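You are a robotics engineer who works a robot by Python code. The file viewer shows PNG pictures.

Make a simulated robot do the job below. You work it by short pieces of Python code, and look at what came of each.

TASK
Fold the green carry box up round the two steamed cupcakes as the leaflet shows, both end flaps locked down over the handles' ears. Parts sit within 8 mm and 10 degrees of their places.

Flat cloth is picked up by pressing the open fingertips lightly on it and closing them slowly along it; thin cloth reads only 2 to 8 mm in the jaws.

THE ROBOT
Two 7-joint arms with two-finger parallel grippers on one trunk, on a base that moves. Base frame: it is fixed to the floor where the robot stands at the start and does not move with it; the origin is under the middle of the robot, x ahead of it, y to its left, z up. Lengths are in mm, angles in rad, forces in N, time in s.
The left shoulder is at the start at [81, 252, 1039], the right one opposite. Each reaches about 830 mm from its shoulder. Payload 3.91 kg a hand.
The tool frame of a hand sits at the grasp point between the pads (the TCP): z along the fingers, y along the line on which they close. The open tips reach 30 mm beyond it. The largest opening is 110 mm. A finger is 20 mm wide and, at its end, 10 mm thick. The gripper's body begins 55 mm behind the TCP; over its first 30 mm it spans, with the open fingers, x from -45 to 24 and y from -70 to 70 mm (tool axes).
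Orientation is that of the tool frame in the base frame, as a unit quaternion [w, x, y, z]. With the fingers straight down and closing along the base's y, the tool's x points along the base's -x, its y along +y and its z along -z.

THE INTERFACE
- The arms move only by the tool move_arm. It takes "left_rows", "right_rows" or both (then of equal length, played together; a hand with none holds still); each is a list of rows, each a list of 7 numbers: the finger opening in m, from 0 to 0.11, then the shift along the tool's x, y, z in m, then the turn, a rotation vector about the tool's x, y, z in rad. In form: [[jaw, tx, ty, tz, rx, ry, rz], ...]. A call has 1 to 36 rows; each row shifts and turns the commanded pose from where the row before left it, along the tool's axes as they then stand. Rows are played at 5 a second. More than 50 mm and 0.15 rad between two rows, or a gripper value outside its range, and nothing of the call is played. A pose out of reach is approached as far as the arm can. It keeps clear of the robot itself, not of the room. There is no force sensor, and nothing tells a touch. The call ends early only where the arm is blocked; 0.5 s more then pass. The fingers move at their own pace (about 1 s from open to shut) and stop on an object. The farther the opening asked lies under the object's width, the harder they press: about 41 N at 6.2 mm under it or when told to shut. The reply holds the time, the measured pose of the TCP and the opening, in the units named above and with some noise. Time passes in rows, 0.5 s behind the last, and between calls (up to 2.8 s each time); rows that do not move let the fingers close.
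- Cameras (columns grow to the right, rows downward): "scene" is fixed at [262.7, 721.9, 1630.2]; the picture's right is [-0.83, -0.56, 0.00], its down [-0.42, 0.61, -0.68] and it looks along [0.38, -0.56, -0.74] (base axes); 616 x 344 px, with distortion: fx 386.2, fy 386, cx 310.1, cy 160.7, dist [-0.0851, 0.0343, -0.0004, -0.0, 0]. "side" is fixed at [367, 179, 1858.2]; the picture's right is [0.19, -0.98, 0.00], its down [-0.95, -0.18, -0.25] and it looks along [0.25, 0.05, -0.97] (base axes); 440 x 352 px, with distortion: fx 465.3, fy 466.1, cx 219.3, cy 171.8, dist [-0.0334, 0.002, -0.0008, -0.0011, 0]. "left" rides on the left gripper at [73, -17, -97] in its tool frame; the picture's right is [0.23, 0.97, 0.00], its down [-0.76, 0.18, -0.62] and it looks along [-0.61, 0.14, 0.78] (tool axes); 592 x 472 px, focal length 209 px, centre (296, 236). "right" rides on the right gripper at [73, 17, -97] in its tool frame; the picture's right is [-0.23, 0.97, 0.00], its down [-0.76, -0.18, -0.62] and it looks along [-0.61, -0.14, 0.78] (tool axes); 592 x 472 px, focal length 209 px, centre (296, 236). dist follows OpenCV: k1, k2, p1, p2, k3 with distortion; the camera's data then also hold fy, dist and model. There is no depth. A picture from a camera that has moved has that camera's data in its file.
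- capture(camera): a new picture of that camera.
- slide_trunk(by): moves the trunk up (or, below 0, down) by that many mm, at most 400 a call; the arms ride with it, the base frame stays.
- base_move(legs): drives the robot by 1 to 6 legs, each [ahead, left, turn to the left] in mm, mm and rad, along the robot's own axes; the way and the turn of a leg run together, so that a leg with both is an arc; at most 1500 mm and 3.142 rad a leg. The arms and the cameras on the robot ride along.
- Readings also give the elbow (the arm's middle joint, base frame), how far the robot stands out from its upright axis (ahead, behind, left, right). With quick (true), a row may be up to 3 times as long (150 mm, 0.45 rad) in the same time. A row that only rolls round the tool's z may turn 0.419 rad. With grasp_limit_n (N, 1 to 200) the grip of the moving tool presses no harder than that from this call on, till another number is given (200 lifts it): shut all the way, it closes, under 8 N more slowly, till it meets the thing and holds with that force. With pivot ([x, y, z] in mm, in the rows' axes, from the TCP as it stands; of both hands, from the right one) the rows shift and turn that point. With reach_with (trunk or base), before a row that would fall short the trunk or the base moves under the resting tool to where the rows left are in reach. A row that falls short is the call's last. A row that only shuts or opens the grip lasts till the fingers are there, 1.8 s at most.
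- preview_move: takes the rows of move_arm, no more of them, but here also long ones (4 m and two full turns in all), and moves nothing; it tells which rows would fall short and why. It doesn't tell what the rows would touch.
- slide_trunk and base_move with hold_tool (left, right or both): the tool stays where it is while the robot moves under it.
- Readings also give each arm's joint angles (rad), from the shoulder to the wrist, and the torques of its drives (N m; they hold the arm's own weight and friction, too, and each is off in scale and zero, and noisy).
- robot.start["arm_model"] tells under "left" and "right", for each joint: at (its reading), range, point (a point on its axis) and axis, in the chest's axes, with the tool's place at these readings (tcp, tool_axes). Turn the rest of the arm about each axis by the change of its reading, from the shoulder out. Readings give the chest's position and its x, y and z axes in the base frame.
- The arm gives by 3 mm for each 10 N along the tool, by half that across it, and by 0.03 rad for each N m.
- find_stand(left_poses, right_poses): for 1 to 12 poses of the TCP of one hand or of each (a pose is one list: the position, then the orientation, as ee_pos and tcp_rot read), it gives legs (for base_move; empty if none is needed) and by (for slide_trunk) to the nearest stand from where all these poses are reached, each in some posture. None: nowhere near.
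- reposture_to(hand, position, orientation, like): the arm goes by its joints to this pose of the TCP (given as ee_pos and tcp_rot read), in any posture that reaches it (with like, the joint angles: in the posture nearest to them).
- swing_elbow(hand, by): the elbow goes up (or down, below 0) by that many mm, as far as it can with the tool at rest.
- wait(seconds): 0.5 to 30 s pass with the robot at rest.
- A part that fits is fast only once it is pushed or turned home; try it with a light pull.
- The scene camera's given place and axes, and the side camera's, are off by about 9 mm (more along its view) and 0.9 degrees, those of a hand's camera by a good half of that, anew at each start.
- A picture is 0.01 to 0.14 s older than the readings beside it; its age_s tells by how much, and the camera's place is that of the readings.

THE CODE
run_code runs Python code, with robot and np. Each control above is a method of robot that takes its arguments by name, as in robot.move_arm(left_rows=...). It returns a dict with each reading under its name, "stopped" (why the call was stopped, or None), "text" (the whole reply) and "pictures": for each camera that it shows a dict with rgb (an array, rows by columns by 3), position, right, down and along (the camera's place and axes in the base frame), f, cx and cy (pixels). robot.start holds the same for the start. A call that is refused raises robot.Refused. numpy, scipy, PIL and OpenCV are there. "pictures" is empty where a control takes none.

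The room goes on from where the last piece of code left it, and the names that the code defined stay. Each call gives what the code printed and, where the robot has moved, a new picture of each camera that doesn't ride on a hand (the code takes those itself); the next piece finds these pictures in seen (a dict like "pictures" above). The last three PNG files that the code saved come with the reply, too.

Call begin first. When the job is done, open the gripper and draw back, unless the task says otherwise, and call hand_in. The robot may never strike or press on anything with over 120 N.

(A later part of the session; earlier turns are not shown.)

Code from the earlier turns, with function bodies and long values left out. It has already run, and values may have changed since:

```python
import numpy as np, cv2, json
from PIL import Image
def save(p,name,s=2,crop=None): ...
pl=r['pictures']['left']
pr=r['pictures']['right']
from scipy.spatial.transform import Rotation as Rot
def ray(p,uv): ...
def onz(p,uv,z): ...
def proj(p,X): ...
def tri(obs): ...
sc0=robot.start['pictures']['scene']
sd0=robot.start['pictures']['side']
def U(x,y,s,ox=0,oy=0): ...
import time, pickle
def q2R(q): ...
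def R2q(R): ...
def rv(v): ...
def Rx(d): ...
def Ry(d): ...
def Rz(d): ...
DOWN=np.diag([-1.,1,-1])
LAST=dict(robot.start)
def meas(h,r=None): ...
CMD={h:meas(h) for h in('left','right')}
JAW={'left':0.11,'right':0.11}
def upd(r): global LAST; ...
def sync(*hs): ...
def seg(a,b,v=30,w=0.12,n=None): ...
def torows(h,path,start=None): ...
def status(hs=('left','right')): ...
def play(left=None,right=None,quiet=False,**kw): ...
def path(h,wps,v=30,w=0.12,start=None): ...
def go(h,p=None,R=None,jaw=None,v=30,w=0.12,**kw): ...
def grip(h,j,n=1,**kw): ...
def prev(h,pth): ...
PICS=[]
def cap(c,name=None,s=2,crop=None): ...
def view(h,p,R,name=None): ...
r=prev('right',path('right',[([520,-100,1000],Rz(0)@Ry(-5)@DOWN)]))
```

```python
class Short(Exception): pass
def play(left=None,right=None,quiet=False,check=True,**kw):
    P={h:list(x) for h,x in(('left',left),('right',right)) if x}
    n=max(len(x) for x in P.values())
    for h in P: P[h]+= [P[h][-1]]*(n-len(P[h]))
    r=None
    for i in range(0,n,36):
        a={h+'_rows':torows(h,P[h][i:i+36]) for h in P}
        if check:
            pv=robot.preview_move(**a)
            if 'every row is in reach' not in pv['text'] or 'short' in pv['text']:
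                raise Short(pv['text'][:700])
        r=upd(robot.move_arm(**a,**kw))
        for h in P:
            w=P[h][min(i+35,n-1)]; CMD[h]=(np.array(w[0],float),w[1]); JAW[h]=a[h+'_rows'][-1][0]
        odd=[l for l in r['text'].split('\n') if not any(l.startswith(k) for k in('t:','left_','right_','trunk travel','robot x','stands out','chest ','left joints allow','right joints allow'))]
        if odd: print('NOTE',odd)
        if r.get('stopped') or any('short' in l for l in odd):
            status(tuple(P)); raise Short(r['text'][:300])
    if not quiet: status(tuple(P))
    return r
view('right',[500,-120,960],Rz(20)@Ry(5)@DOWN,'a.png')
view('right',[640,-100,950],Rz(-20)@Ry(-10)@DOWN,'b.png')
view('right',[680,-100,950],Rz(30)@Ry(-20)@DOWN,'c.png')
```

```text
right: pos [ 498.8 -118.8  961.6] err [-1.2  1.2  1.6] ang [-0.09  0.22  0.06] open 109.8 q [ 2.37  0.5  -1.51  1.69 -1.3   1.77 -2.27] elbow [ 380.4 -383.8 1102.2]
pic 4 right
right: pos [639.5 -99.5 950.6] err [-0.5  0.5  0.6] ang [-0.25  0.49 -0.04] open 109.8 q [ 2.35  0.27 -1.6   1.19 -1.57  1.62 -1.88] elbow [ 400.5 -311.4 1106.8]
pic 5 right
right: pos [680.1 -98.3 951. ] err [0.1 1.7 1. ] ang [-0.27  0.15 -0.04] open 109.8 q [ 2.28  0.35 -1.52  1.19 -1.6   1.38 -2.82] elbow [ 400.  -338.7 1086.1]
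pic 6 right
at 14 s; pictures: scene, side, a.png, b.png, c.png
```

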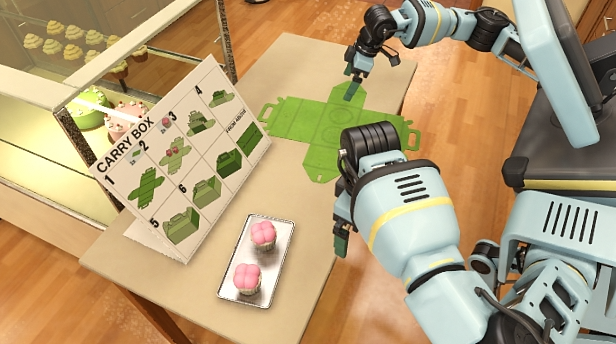

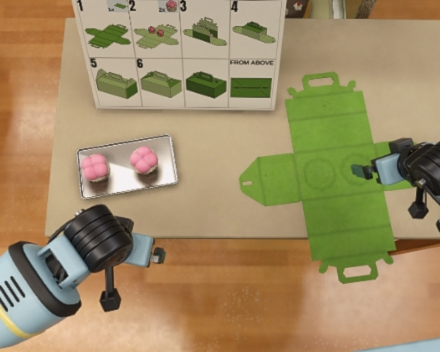

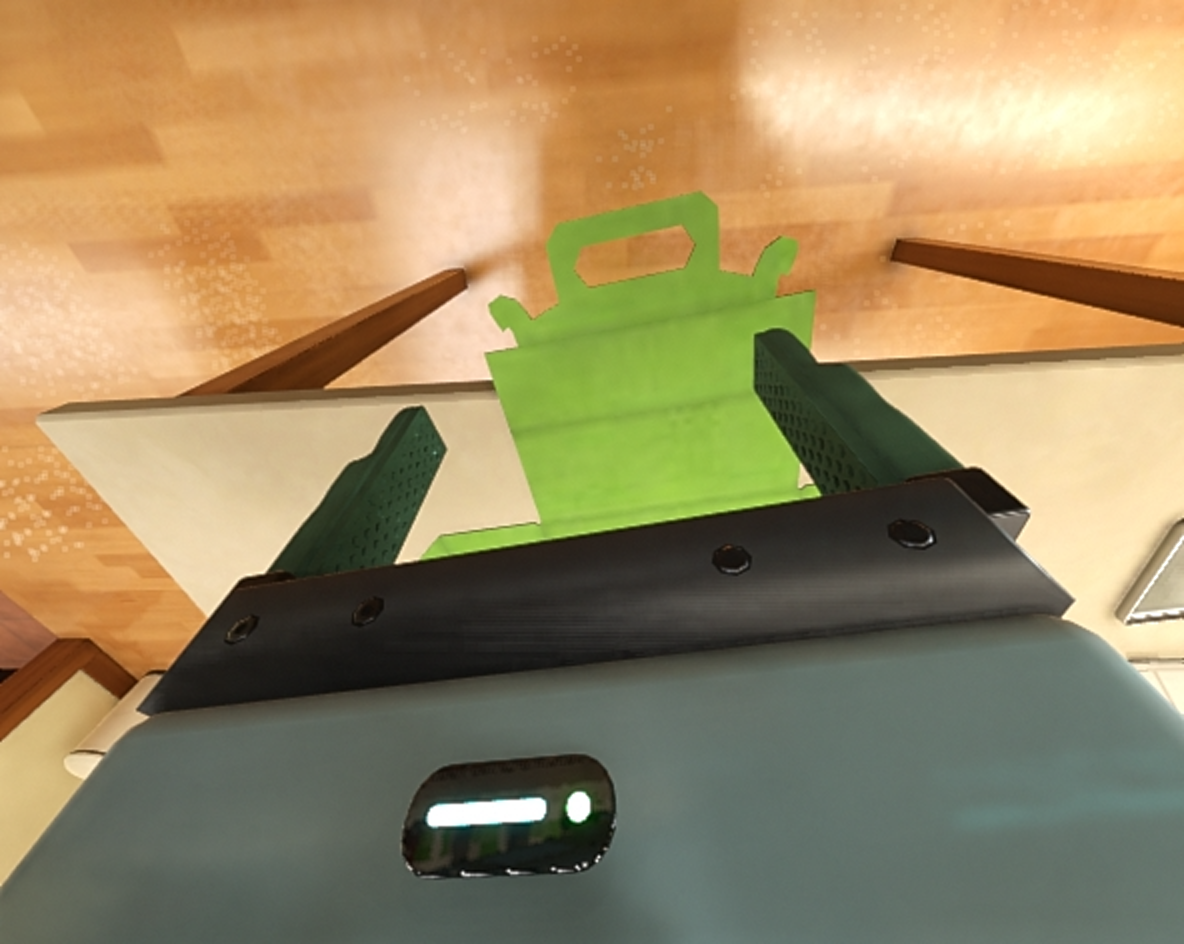

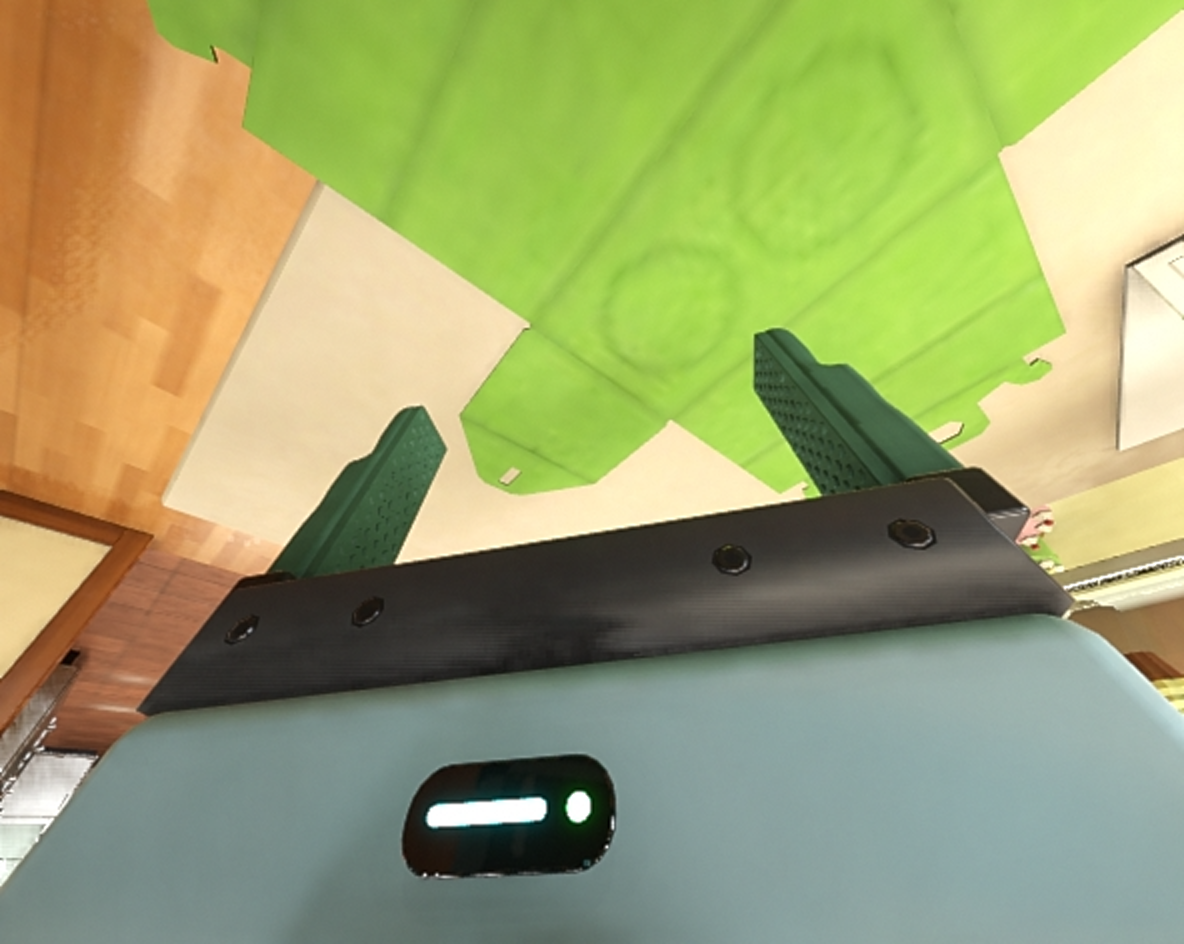

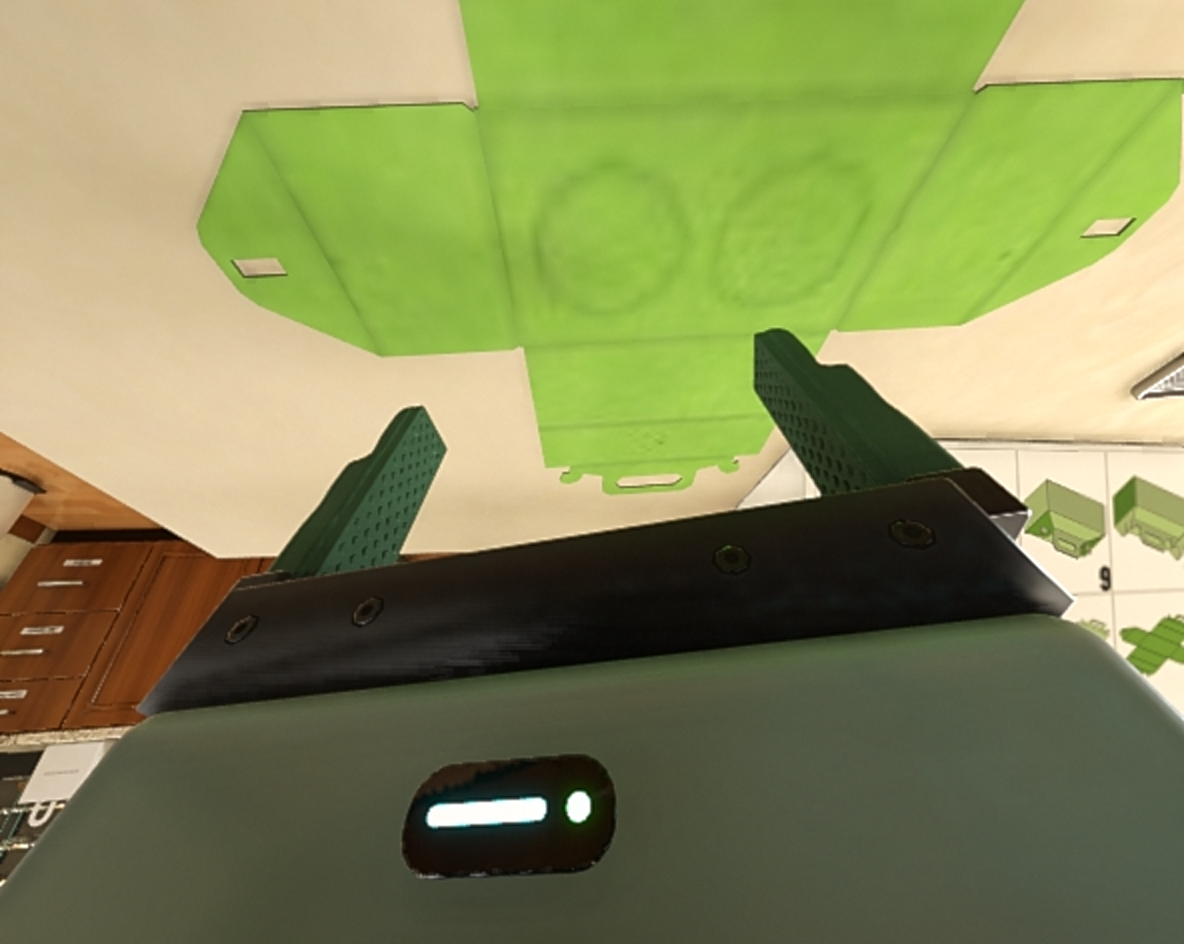

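```python
from scipy.optimize import least_squares
pr=dict(pr); pr['cam']='right'; pr['tool']=meas('right',robot.start); pl=dict(pl); pl['cam']='left'; pl['tool']=meas('left',robot.start)
OB=[(pr,dict(nL=(667,292),nR=(484,401),bNL=(726,417),bNR=(561,493),rN=(502,519))),
(PICS[0],dict(nR=(359,146),bNL=(728,166),bNR=(505,301),bFL=(759,286),bFR=(575,372),lN=(869,78),lF=(866,236),rN=(435,338),rF=(515,398),fR=(631,425),slotL=(923,141),slotR=(457,384))),
(PICS[1],dict(nR=(363,77),bNL=(733,234),bNR=(472,314),bFL=(739,377),bFR=(529,428),lN=(865,193),lF=(845,352),rN=(378,340),fL=(742,484),fR=(574,516),slotL=(902,270),slotR=(385,409))),
(PICS[2],dict(nL=(936,127),nR=(593,15),bNR=(549,299),bFR=(529,431),bFL=(735,463),rN=(419,272),lN=(896,371),fR=(517,527),slotR=(378,346))),
(PICS[3],dict(nL=(331,126),nR=(290,393),bNL=(559,268),bFL=(694,354),bFR=(566,502),lN=(635,123),lF=(782,250),slotL=(757,131))),
(PICS[4],dict(nL=(816,291),nR=(485,353),bNR=(540,523),rN=(440,535))),
(PICS[5],dict(nR=(243,126),bNR=(528,328),bFR=(671,421),bFL=(1000,153),fL=(1066,334),rN=(460,416),rF=(597,483),slotR=(510,476))),
(PICS[6],dict(bNR=(476,108),bNL=(977,91),bFR=(523,347),bFL=(832,331),rN=(243,111),rF=(381,356),lN=(1183,80),lF=(963,325),fR=(545,467),slotR=(259,267),slotL=(1108,227)))]
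CAL={c:np.zeros(6) for c in('left','right','scene','side')}
def cal(p,x=None):
    x=CAL[p['cam']] if x is None else x
    A=np.stack([p['right'],p['down'],p['along']],1)
    u,_,vt=np.linalg.svd(A); A=u@vt
    q=dict(p); q['position']=np.array(p['position'])+A@x[:3]; A=A@rv(x[3:6]/1000)
    q['right'],q['down'],q['along']=A.T
    return q
names=sorted({k for _,d in OB for k in d})
X0=np.array([tri([(p,U(*d[k],2)) for p,d in OB if k in d])[0] for k in names])
def res(x):
    X=x[6:].reshape(-1,3); out=[]
    for p,d in OB:
        q=cal(p,x[:6])
        for k,uv in d.items(): out+=list((proj(q,X[names.index(k)])[0]-U(*uv,2))/0.5)
    return np.r_[out,x[:3]/4,x[3:6]/8]
s=least_squares(res,np.r_[np.zeros(6),X0.ravel()],loss='soft_l1')
print(s.x[:6],np.sqrt(np.mean(s.fun[:-6]**2))*.5)
PT=dict(zip(names,s.x[6:].reshape(-1,3)))
for k in names: print(k,PT[k],X0[names.index(k)])
CAL['right']=s.x[:6]
for p in [pr]+PICS:
    t,R=p['tool']; A=np.stack([p['right'],p['down'],p['along']],1); print(R.T@(p['position']-t),np.degrees(Rot.from_matrix(R.T@A).as_rotvec()))
```

```text
[ 0.14  4.41  1.65 -9.39  5.   -6.35] 0.5264144460237802
bFL [701.87  73.32 821.48] [699.98  76.16 812.86]
bFR [ 759.67 -107.45  823.93] [ 759.79 -109.45  811.89]
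bNL [593.25  38.   822.65] [588.75  39.86 815.29]
bNR [ 651.02 -142.86  827.24] [ 648.63 -144.99  815.52]
fL [826.85 111.84 824.76] [798.76  97.12 842.03]
fR [885.31 -64.95 823.58] [890.64 -66.42 809.18]
lF [675.57 152.88 822.08] [673.32 156.53 813.8 ]
lN [566.59 116.82 821.14] [562.74 120.6  812.46]
nL [467.7   -3.79 820.88] [461.41  -2.27 813.36]
nR [ 526.17 -182.64  823.42] [ 519.43 -184.29  814.33]
rF [ 797.05 -189.49  813.1 ] [ 805.35 -195.73  793.94]
rN [ 676.31 -221.02  824.19] [ 674.73 -225.78  811.67]
slotL [611.01 165.47 821.25] [607.79 169.6  813.83]
slotR [ 739.25 -232.99  826.58] [ 742.25 -240.22  809.92]
[ 73.53  16.85 -96.9 ] [-27.53 -34.46  98.74]
[ 72.64  16.29 -96.46] [-27.63 -34.53  98.83]
[ 74.99  15.37 -95.8 ] [-27.54 -34.6   98.78]
[ 72.65  17.07 -94.92] [-27.35 -34.43  98.78]
[ 72.86  15.66 -97.11] [-27.46 -34.54  98.86]
[ 72.98  15.85 -97.66] [-27.34 -34.52  98.74]
[ 70.77  16.54 -96.03] [-27.39 -34.69  98.63]
[ 74.87  16.33 -96.82] [-27.43 -34.65  98.88]
at 14 s; pictures: none, as the robot has not moved
```

```python
C0=np.mean([PT[k] for k in('bFL','bFR','bNL','bNR')],0)
ax=(PT['fL']+PT['fR']-PT['nL']-PT['nR']); yaw=np.degrees(np.arctan2(ax[1],ax[0])); print(C0,yaw)
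BOX={'c':np.array([C0[0],C0[1],823.]),'yaw':yaw}
def B(x,y=None,z=None):
    v=np.array(x,float) if y is None else np.array([x,y,z],float)
    return BOX['c']+v@Rz(BOX['yaw']).T
def toB(p): return (np.array(p)-BOX['c'])@Rz(BOX['yaw'])
def rect(p,xr,yr,z=0,s=3,grid=10,name=None):
    xs=np.arange(xr[1],xr[0],-1/s); ys=np.arange(yr[1],yr[0],-1/s)
    G=np.stack(np.meshgrid(xs,ys,indexing='ij'),-1).reshape(-1,2)
    uv=proj(cal(p),B(np.c_[G,np.full(len(G),z)])).reshape(len(xs),len(ys),2).astype(np.float32)
    im=cv2.remap(np.ascontiguousarray(p['rgb']),uv[...,0],uv[...,1],cv2.INTER_CUBIC)
    if grid:
        ov=im.copy()
        for x in np.arange(np.ceil(xr[0]/grid)*grid,xr[1],grid):
            r=int(round((xr[1]-x)*s)); cv2.line(ov,(0,r),(im.shape[1],r),(0,0,255),1); cv2.putText(im,str(int(x)),(2,r-2),0,0.4,(0,0,0),1);cv2.putText(ov,str(int(x)),(2,r-2),0,0.4,(0,0,0),1)
        for y in np.arange(np.ceil(yr[0]/grid)*grid,yr[1],grid):
            c=int(round((yr[1]-y)*s)); cv2.line(ov,(c,0),(c,im.shape[0]),(0,0,255),1); cv2.putText(im,str(int(y)),(c+2,12),0,0.4,(0,0,0),1);cv2.putText(ov,str(int(y)),(c+2,12),0,0.4,(0,0,0),1)
        im=cv2.addWeighted(im,.75,ov,.25,0)
    if name: Image.fromarray(im).save(name)
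    return im
for k in names: print(k,toB(PT[k]))
rect(PICS[4],(-260,-120),(-110,110),s=6,name='a.png')
rect(PICS[3],(-80,80),(20,260),s=6,name='b.png')
rect(PICS[6],(-80,80),(-250,110),s=4,name='c.png')
```

```text
[676.45 -34.75 823.82] 17.995406652429253
bFL [57.56 94.93 -1.52]
bFR [ 56.69 -94.86   0.93]
bNL [-56.66  94.89  -0.35]
bNR [-57.59 -94.97   4.24]
fL [188.33  92.96   1.76]
fR [189.31 -93.25   0.58]
lF [ 57.13 178.73  -0.92]
lN [-57.66 178.1   -1.86]
nL [-188.98   93.93   -2.12]
nR [-188.62  -94.23    0.42]
rF [  66.89 -184.43   -9.9 ]
rN [ -57.68 -177.12    1.19]
slotL [ -0.39 210.65  -1.75]
slotR [  -1.53 -207.94    3.58]
at 14 s; pictures: a.png, b.png, c.png
```

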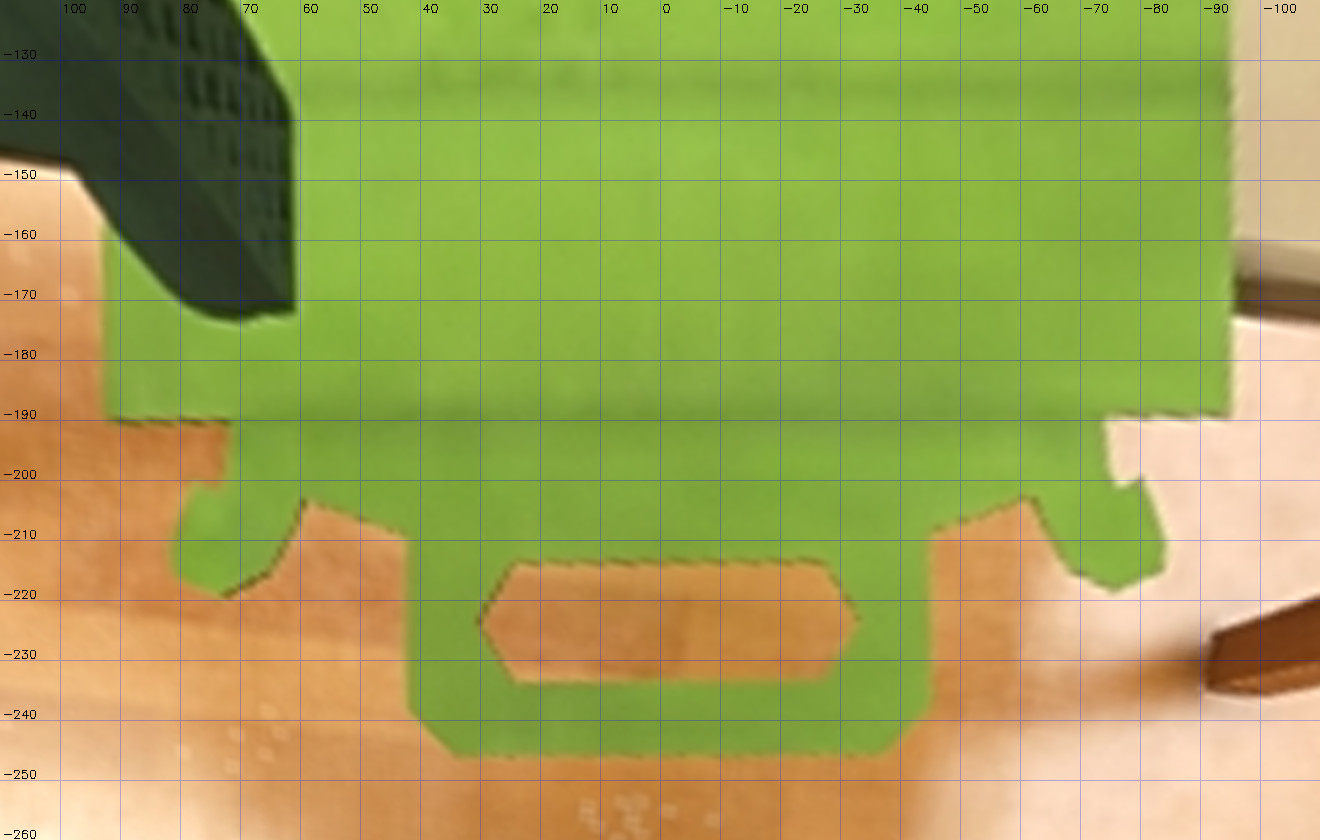

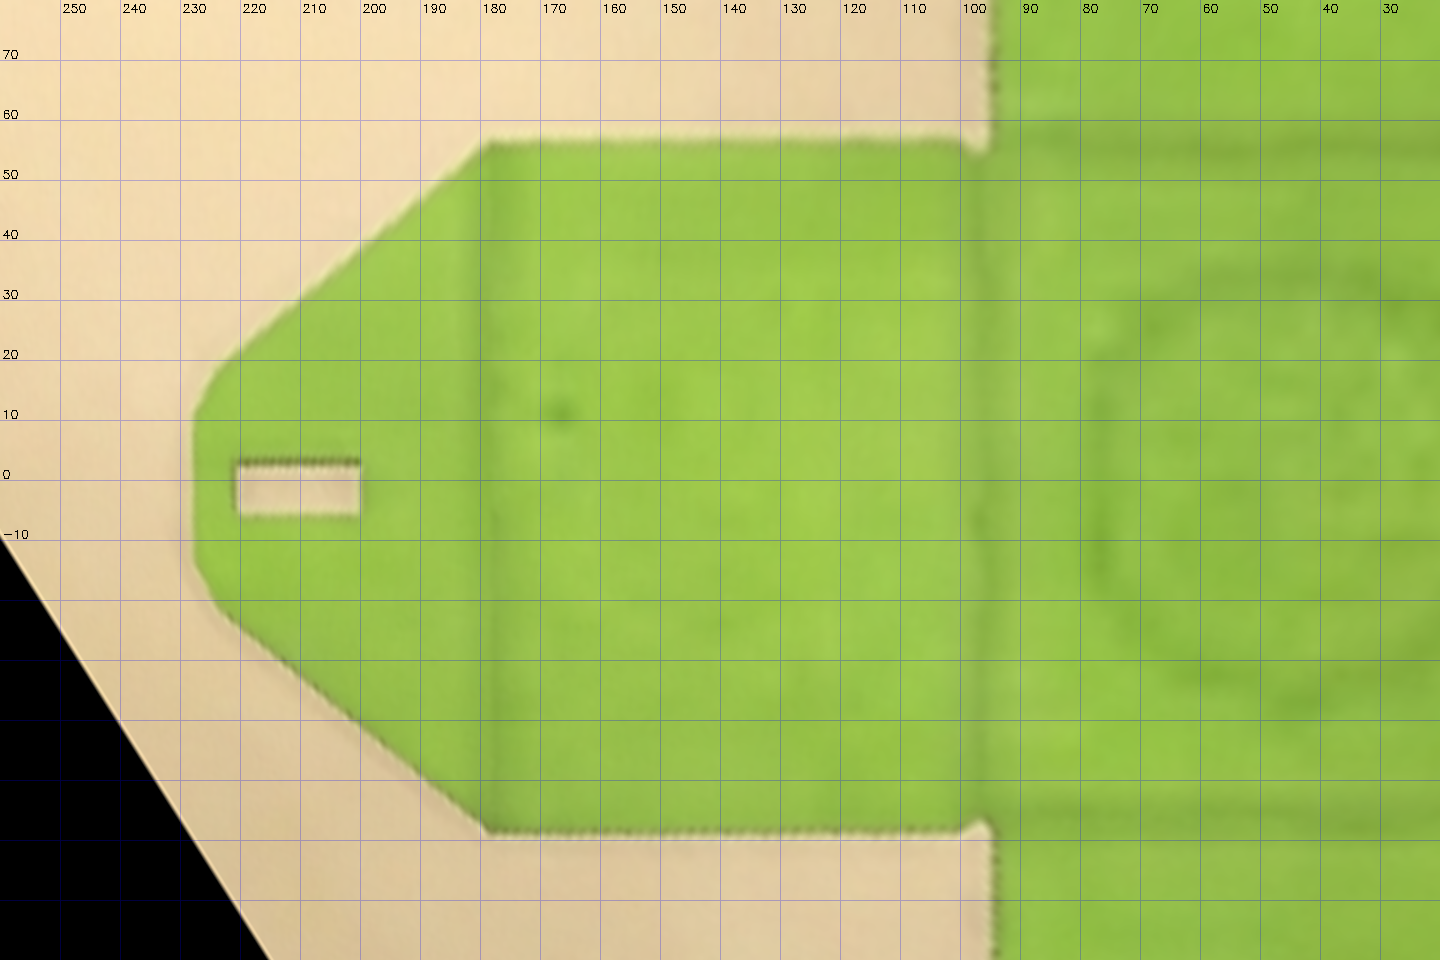

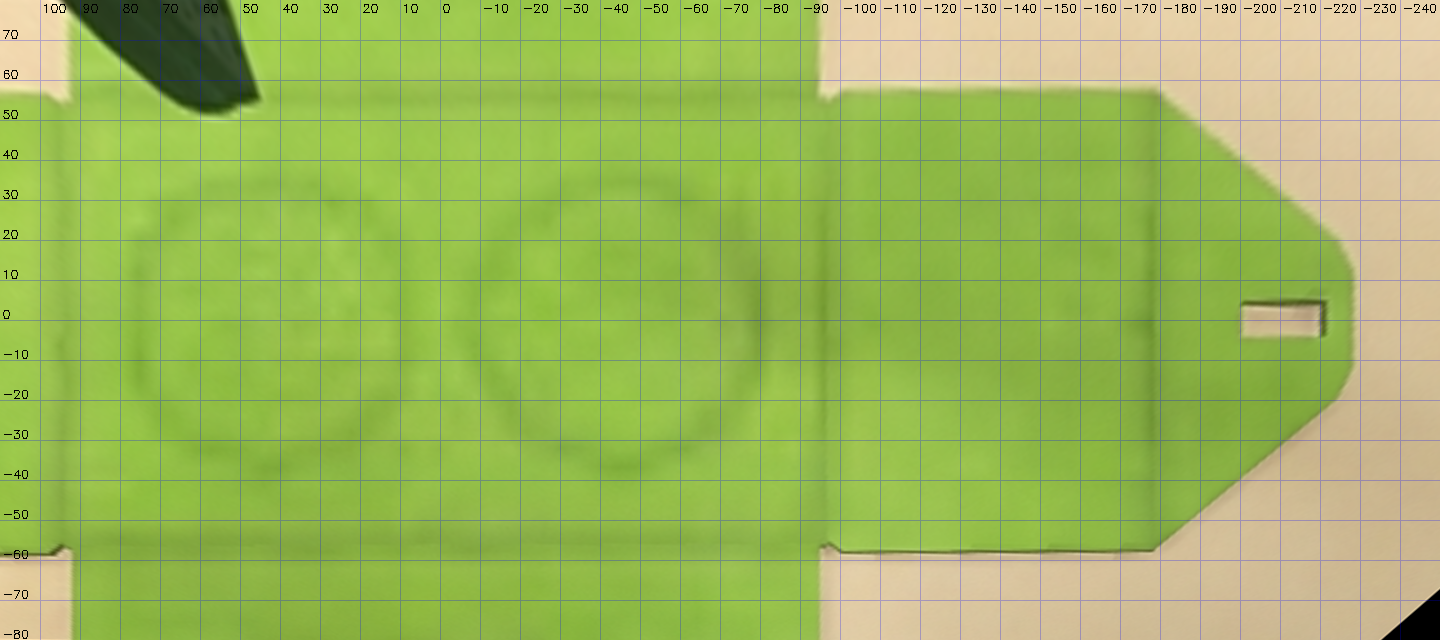

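```python
AM=robot.start['arm_model']
def chest(r=None):
    r=r or LAST
    return np.array(r['chest position'],float),np.array(r['chest axes'],float).T
def fk(h,q,ch=None,full=False):
    m=AM[h]; c,A=ch or chest()
    R=np.eye(3); t=np.zeros(3); pts=[];axs=[]
    for i in range(7):
        a=np.array(m['axis'][i]); a=a/np.linalg.norm(a); p=np.array(m['point'][i])
        pts.append(c+A@(R@p+t)); axs.append(A@R@a)
        Ri=rv(a*(q[i]-m['at'][i])); t=t+R@(p-Ri@p); R=R@Ri
    P=c+A@(R@np.array(m['tcp'])+t); T=A@R@np.array(m['tool_axes']).T
    return (P,T,np.array(pts),np.array(axs)) if full else (P,T)
for h in('left','right'):
    P,T,pts,axs=fk(h,LAST[h+'_joint angles'],full=True); p,R=meas(h); print(P-p,np.degrees(Rot.from_matrix(T@R.T).as_rotvec()),pts)
go('right',[430,-200,1060],DOWN,v=45)
for nm,uv in dict(leafR=(823,330),leafL=(290,323),tFL=(198,54),tNL=(135,708),tN=(900,713),tF=(1300,60)).items():
    X=onz(sd0,U(*uv,3),822); print(nm,X,toB(X))
for nm,p,uv in [('tNR',PICS[0],(119,346)),('tFR',PICS[0],(482,525)),('tNR',PICS[4],(38,414)),('tFR',PICS[6],(218,557)),('leafR',PICS[5],(1126,266)),('leafRb',PICS[5],(1119,450)),('leafR',PICS[1],(770,461))]:
    X=onz(cal(p),U(*uv,2),822); print(nm,X,toB(X))
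print('leaf top R',tri([(sc0,U(785,52,6,80,45)),(cal(PICS[0]),U(1030,595,2))]))
```

```text
[-0.02 -1.27  0.69] [-0.02  0.1  -0.04] [[  79.41  181.8  1043.81]
 [  79.41  251.8  1043.81]
 [  93.53  340.19 1087.98]
 [ 154.38  538.22 1198.67]
 [ 245.59  494.15 1216.28]
 [ 404.25  358.39 1221.14]
 [ 404.2   358.37 1166.12]]
[-0.42 -1.24  0.07] [ 0.03 -0.1  -0.14] [[  79.41 -182.2  1043.81]
 [  79.41 -252.2  1043.81]
 [ 172.39 -286.53 1055.99]
 [ 399.28 -338.51 1087.17]
 [ 486.19 -285.8  1102.42]
 [ 623.69 -131.   1129.95]
 [ 639.96 -121.85 1078.19]]
right: pos [ 428.  -198.7 1060.1] err [-2.   1.3  0.1] ang [-0.11 -0.11  0.23] open 109.8 q [ 2.59  0.79 -1.44  1.95 -1.11  1.86 -1.89] elbow [ 312.2 -467.3 1153.1]
leafR [807.67 129.29 822.  ] [175.48 115.48  -1.  ]
leafL [734.76 547.86 822.  ] [235.44 536.1   -1.  ]
tFL [956.83 686.65 822.  ] [489.53 599.49  -1.  ]
tNL [416.   584.75 822.  ] [-56.32 669.66  -1.  ]
tN [518.38  25.52 822.  ] [-131.72  106.16   -1.  ]
tF [1126.77 -231.85  822.  ] [ 367.39 -326.58   -1.  ]
tNR [ 609.07 -480.24  822.  ] [-201.72 -402.88   -1.  ]
tFR [1152.09 -394.37  822.  ] [ 341.27 -488.97   -1.  ]
tNR [ 607.75 -481.62  822.  ] [-203.4  -403.79   -1.  ]
tFR [1146.22 -387.76  822.  ] [ 337.73 -480.87   -1.  ]
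leafR [796.47 133.08 822.  ] [165.99 122.54  -1.  ]
leafRb [985.77 170.14 822.  ] [357.48  99.31  -1.  ]
leafR [795.86 132.39 822.  ] [165.2  122.08  -1.  ]
leaf top R (array([ 866.16,  235.76, 1123.49]), [41.9, 41.9])
at 16 s; pictures: scene, side
```

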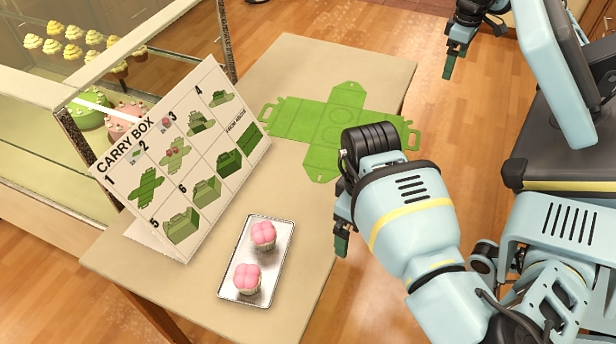

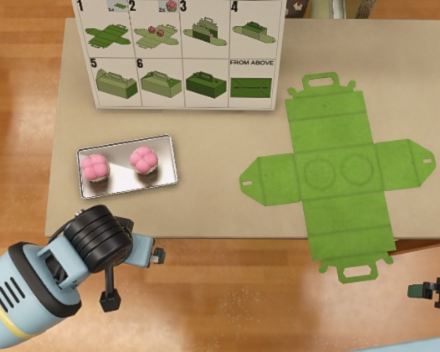

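```python
view('left',[560,430,1000],Rz(5)@Ry(-5)@DOWN,'a.png')
view('left',[560,250,1000],Rz(-50)@Ry(-5)@DOWN,'b.png')
view('left',[580,60,1000],Rz(-10)@Ry(-10)@DOWN,'c.png')
```

```text
left: pos [559.8 429.4 999.8] err [-0.2 -0.6 -0.2] ang [0.01 0.07 0.05] open 109.9 q [-0.1   2.27  0.65  1.46  2.07 -1.41  0.4 ] elbow [ 241.6  495.1 1200.2]
pic 7 left
left: pos [ 561.   248.4 1000.2] err [ 1.  -1.6  0.2] ang [ 0.08  0.02 -0.36] open 109.9 q [-0.3   2.46  0.98  1.59  2.1  -1.38 -0.17] elbow [ 302.7  443.3 1207.6]
pic 8 left
Traceback (most recent call last):
  File "code11", line 4, in <module>
    view('left',[580,60,1000],Rz(-10)@Ry(-10)@DOWN,'c.png')
    ~~~~^^^^^^^^^^^^^^^^^^^^^^^^^^^^^^^^^^^^^^^^^^^^^^^^^^^
  File "code5", line 4, in view
    play(**{h:pth});
    ~~~~^^^^^^^^^^^
  File "code7", line 13, in play
    raise Short(pv['text'][:700])
Short: left hand would fall short: row 3, 4, 5, 6 (row 3: joint 2 at its end (1 is at the shoulder); short by 6.0 mm and 0.017 rad; another posture of the arm reaches the last pose; with reach_with the robot looks for a place from which the rows are in reach)
at 20 s; pictures: scene, side, a.png, b.png
```

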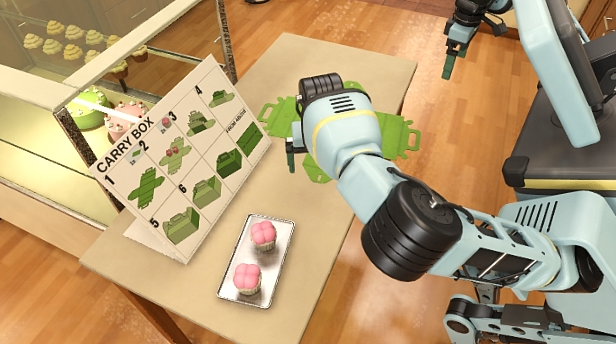

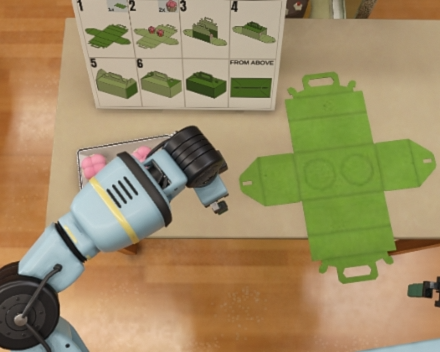

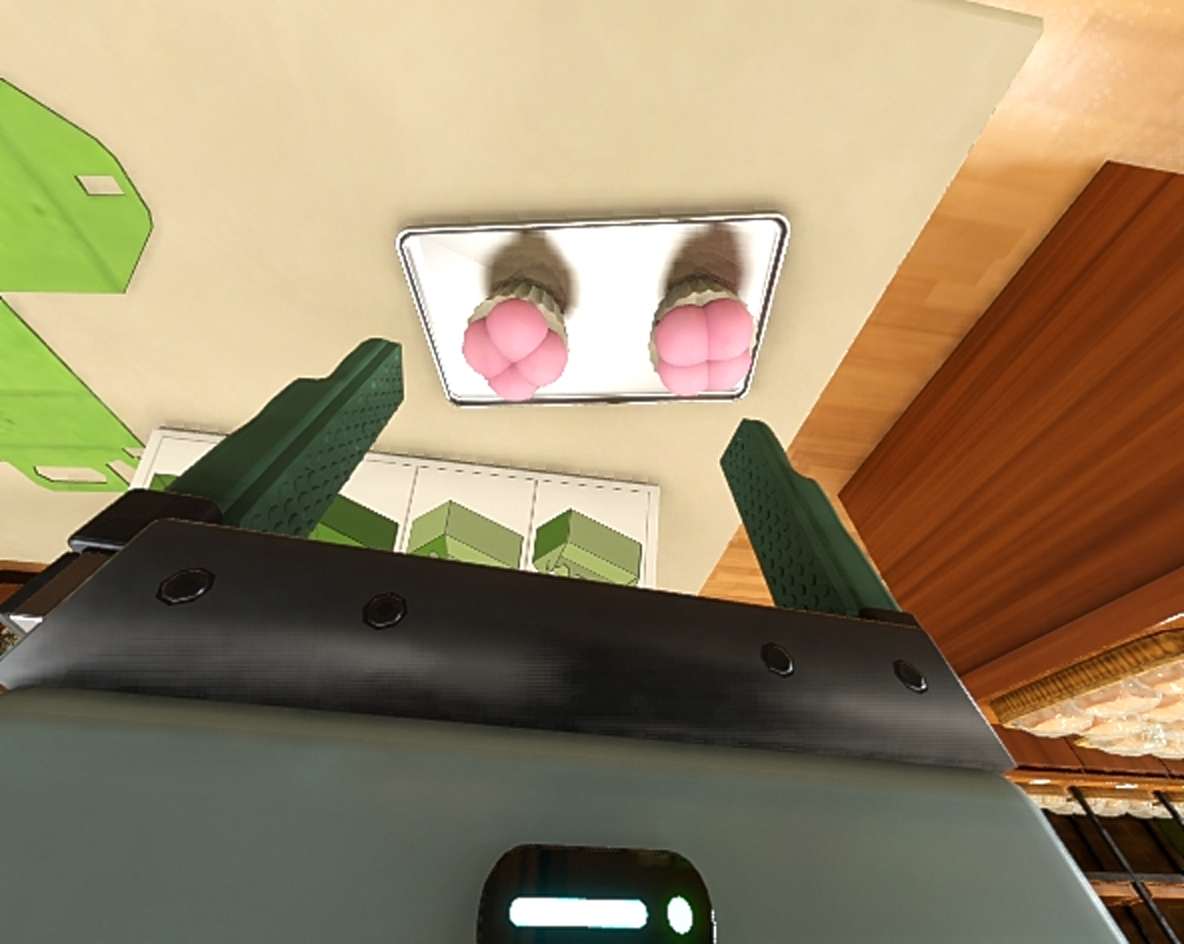

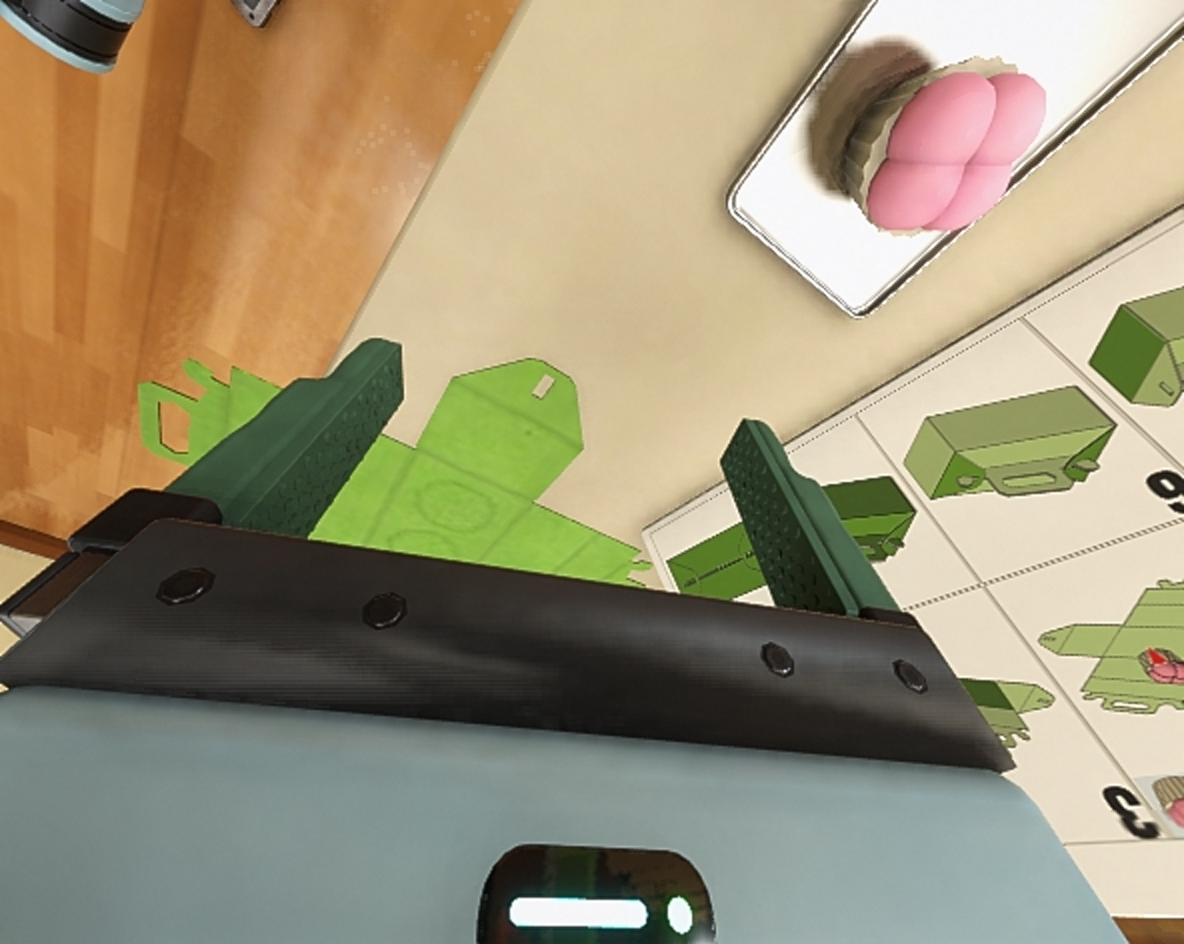

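```python
RNG=np.array(AM['left']['range'])
def ik(h,p,R,q0,ch=None,it=60,center=0.15):
    q=np.array(q0,float); p=np.array(p,float); mid=RNG.mean(1); half=(RNG[:,1]-RNG[:,0])/2
    for k in range(it):
        P,T,pts,axs=fk(h,q,ch,True)
        e=np.r_[(p-P)/300,Rot.from_matrix(R@T.T).as_rotvec()]
        J=np.vstack([np.cross(axs,P-pts).T/300,axs.T])
        Jp=J.T@np.linalg.inv(J@J.T+1e-4*np.eye(6))
        g=-((q-mid)/half)**7
        dq=Jp@e+(center if k<it-6 else 0)*(np.eye(7)-Jp@J)@g
        n=np.abs(dq).max(); 
        if n>0.4: dq*=0.4/n
        q=np.clip(q+dq,RNG[:,0],RNG[:,1])
        if n<1e-4 and k<it-6: break
    P,T=fk(h,q,ch)
    return q,np.linalg.norm(p-P)+300*np.linalg.norm(Rot.from_matrix(R@T.T).as_rotvec())
def margin(q): return float(np.min(np.minimum(q-RNG[:,0],RNG[:,1]-q)))
def postures(h,p,R,ch=None,n=25,show=True):
    rs=np.random.RandomState(0); out=[]
    for i in range(n):
        q,e=ik(h,p,R,rs.uniform(RNG[:,0],RNG[:,1]),ch)
        if e<2 and not any(np.abs(q-o).max()<0.5 for o in out): out.append(q)
    out.sort(key=lambda q:-margin(q))
    if show:
        for q in out: print(q,'margin %.2f'%margin(q),'elbow',fk(h,q,ch,True)[2][3])
    return out
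t0=time.time(); postures('left',[560,250,1000],DOWN); print(time.time()-t0)
def upright(p,name,s=3,crop=None):
    im=p['rgb']
    if crop: im=im[crop[1]:crop[3],crop[0]:crop[2]]
    Image.fromarray(cv2.resize(np.ascontiguousarray(im[::-1,::-1]),None,fx=s,fy=s,interpolation=cv2.INTER_CUBIC)).save(name)
p=view('left',[640,330,1000],Rz(10)@Ry(-60)@DOWN); upright(p,'a.png',2.5,(0,0,592,320))
```

```text
[ 2.52  0.73 -1.67  1.54 -1.3   1.72 -2.32] margin 0.29 elbow [ 332.41  451.29 1136.04]
[ 2.49  0.73 -1.63  1.54  1.82 -1.74  0.83] margin 0.26 elbow [ 334.26  451.71 1129.88]
[-0.44  2.45  1.19  1.54  1.98 -1.58  0.77] margin 0.12 elbow [ 320.08  443.67 1176.14]
[-0.44  2.45  1.18  1.54 -1.16  1.57 -2.38] margin 0.12 elbow [ 319.73  443.23 1177.39]
1.3676142692565918
left: pos [ 641.3  328.7 1001.1] err [ 1.3 -1.3  1.1] ang [ 0.24  0.05 -0.32] open 109.9 q [-0.25  2.23  0.8   1.97  0.8  -0.95  1.55] elbow [ 259.   501.4 1176. ]
pic 9 left
at 23 s; pictures: scene, side, a.png
```

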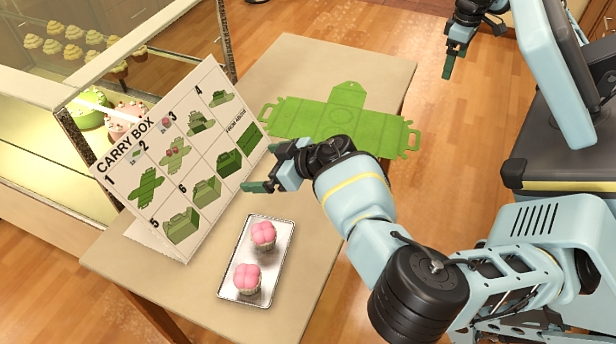

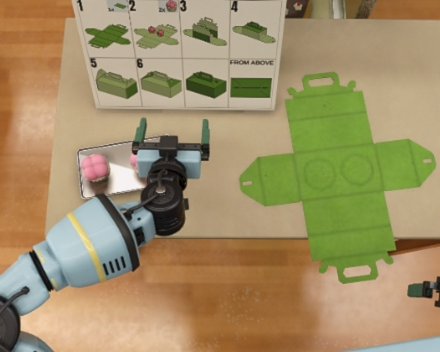

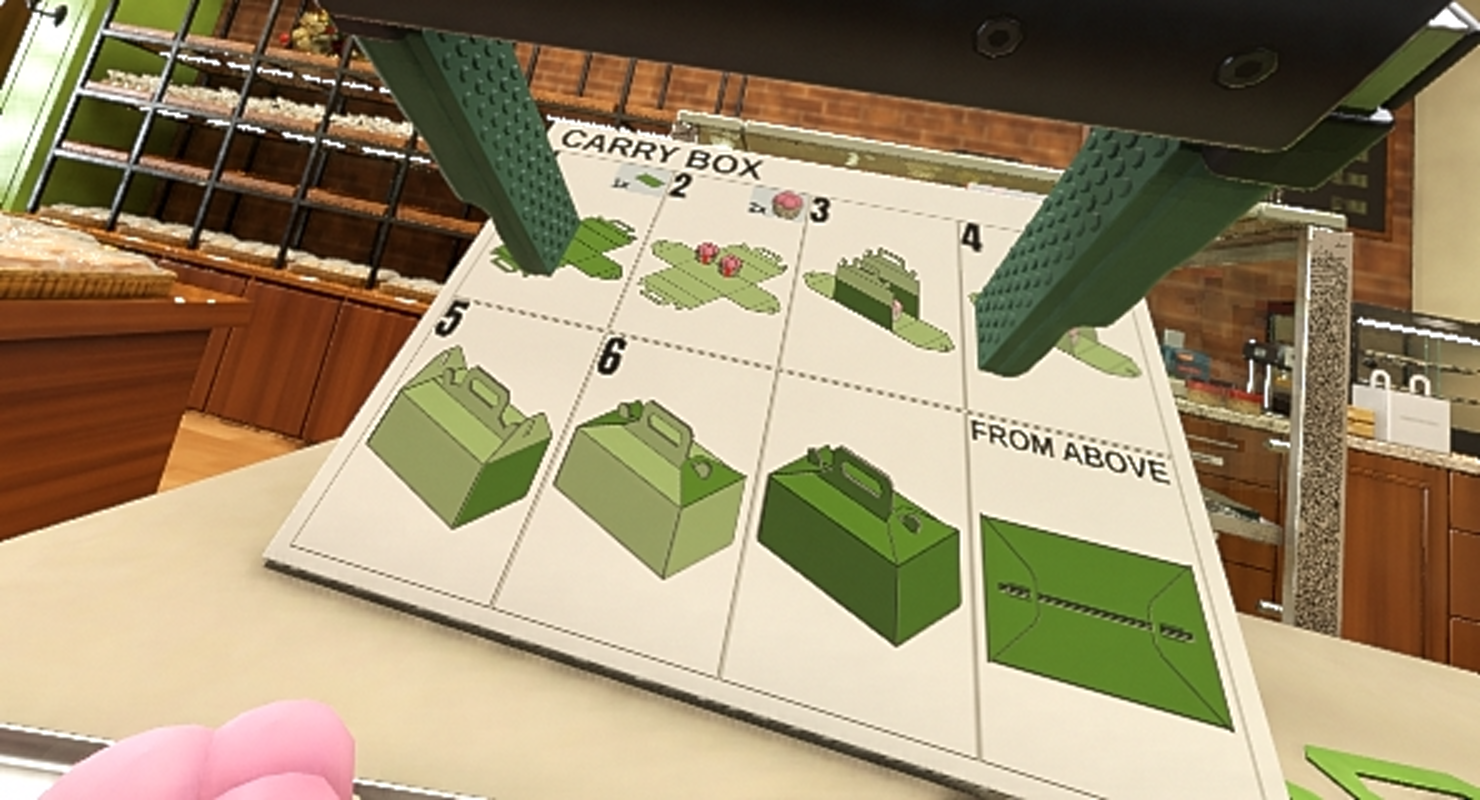

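```python
def repost(h,p,R,like=None):
    kw={} if like is None else {'like':[float(x) for x in like]}
    r=upd(robot.reposture_to(hand=h,position=[float(x) for x in p],orientation=R2q(R),**kw))
    CMD[h]=(np.array(p,float),R); status((h,)); return r
go('left',[430,380,1080],DOWN,v=45)
ps=postures('left',[430,380,1080],DOWN)
```

```text
left: pos [ 430.3  380.6 1081.3] err [0.3 0.6 1.3] ang [-0.11 -0.23 -0.23] open 109.9 q [ 0.2   2.09  0.79  1.83  2.13 -1.75  0.61] elbow [ 170.6  530.1 1202.6]
[ 0.34  2.18  0.57  1.83  2.21 -1.64  0.54] margin 0.37 elbow [ 155.37  515.23 1230.63]
[ 0.29  2.14  0.65  1.83 -0.97  1.69 -2.57] margin 0.32 elbow [ 161.15  522.28 1218.1 ]
at 25 s; pictures: scene, side
```

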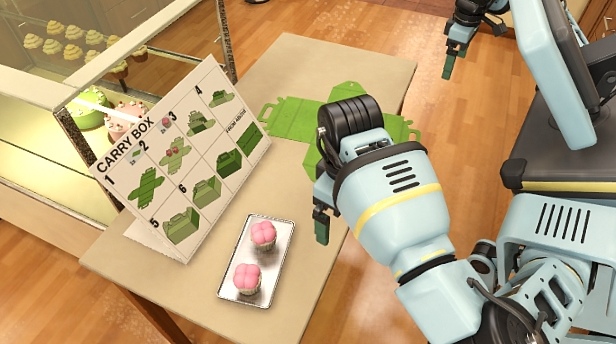

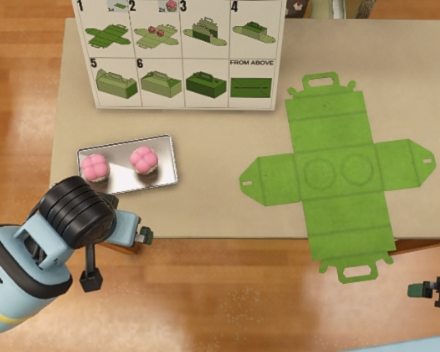

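```python
ps=postures('left',[470,220,1070],DOWN)
repost('left',[470,220,1070],DOWN,like=[2.5,0.75,-1.6,1.8,1.85,-1.8,0.8])
```

```text
[-0.18  2.4   1.19  1.79  2.17 -1.64  0.96] margin 0.16 elbow [ 273.75  455.04 1221.17]
[ 2.66  0.78 -1.55  1.79 -1.13  1.85 -2.07] margin 0.16 elbow [ 307.02  463.85 1164.04]
[-0.16  2.41  1.15  1.79 -0.96  1.62 -2.2 ] margin 0.15 elbow [ 270.58  453.12 1226.53]
left: pos [ 471.1  220.9 1070.5] err [1.1 0.9 0.5] ang [-0.23 -0.11  0.  ] open 109.9 q [ 2.71  0.78 -1.61  1.78  2.04 -1.81  1.06] elbow [ 299.4  465.2 1172.6]
at 31 s; pictures: scene, side
```

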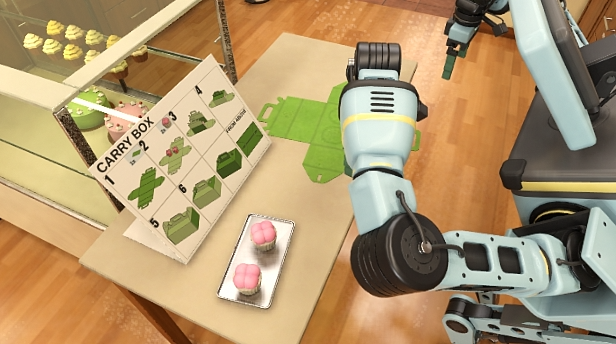

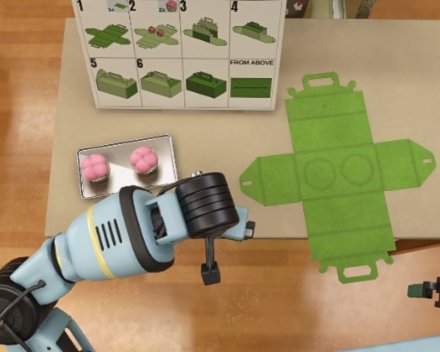

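```python
p=view('left',[470,220,1070],Rz(-130)@DOWN,'a.png')
```

```text
left: pos [ 471.   220.4 1070.6] err [1.  0.4 0.6] ang [0.06 0.15 0.05] open 109.9 q [ 2.58  0.77 -1.45  1.78  1.98 -1.91 -1.17] elbow [ 317.9  462.2 1151. ]
pic 10 left
at 36 s; pictures: scene, side, a.png
```

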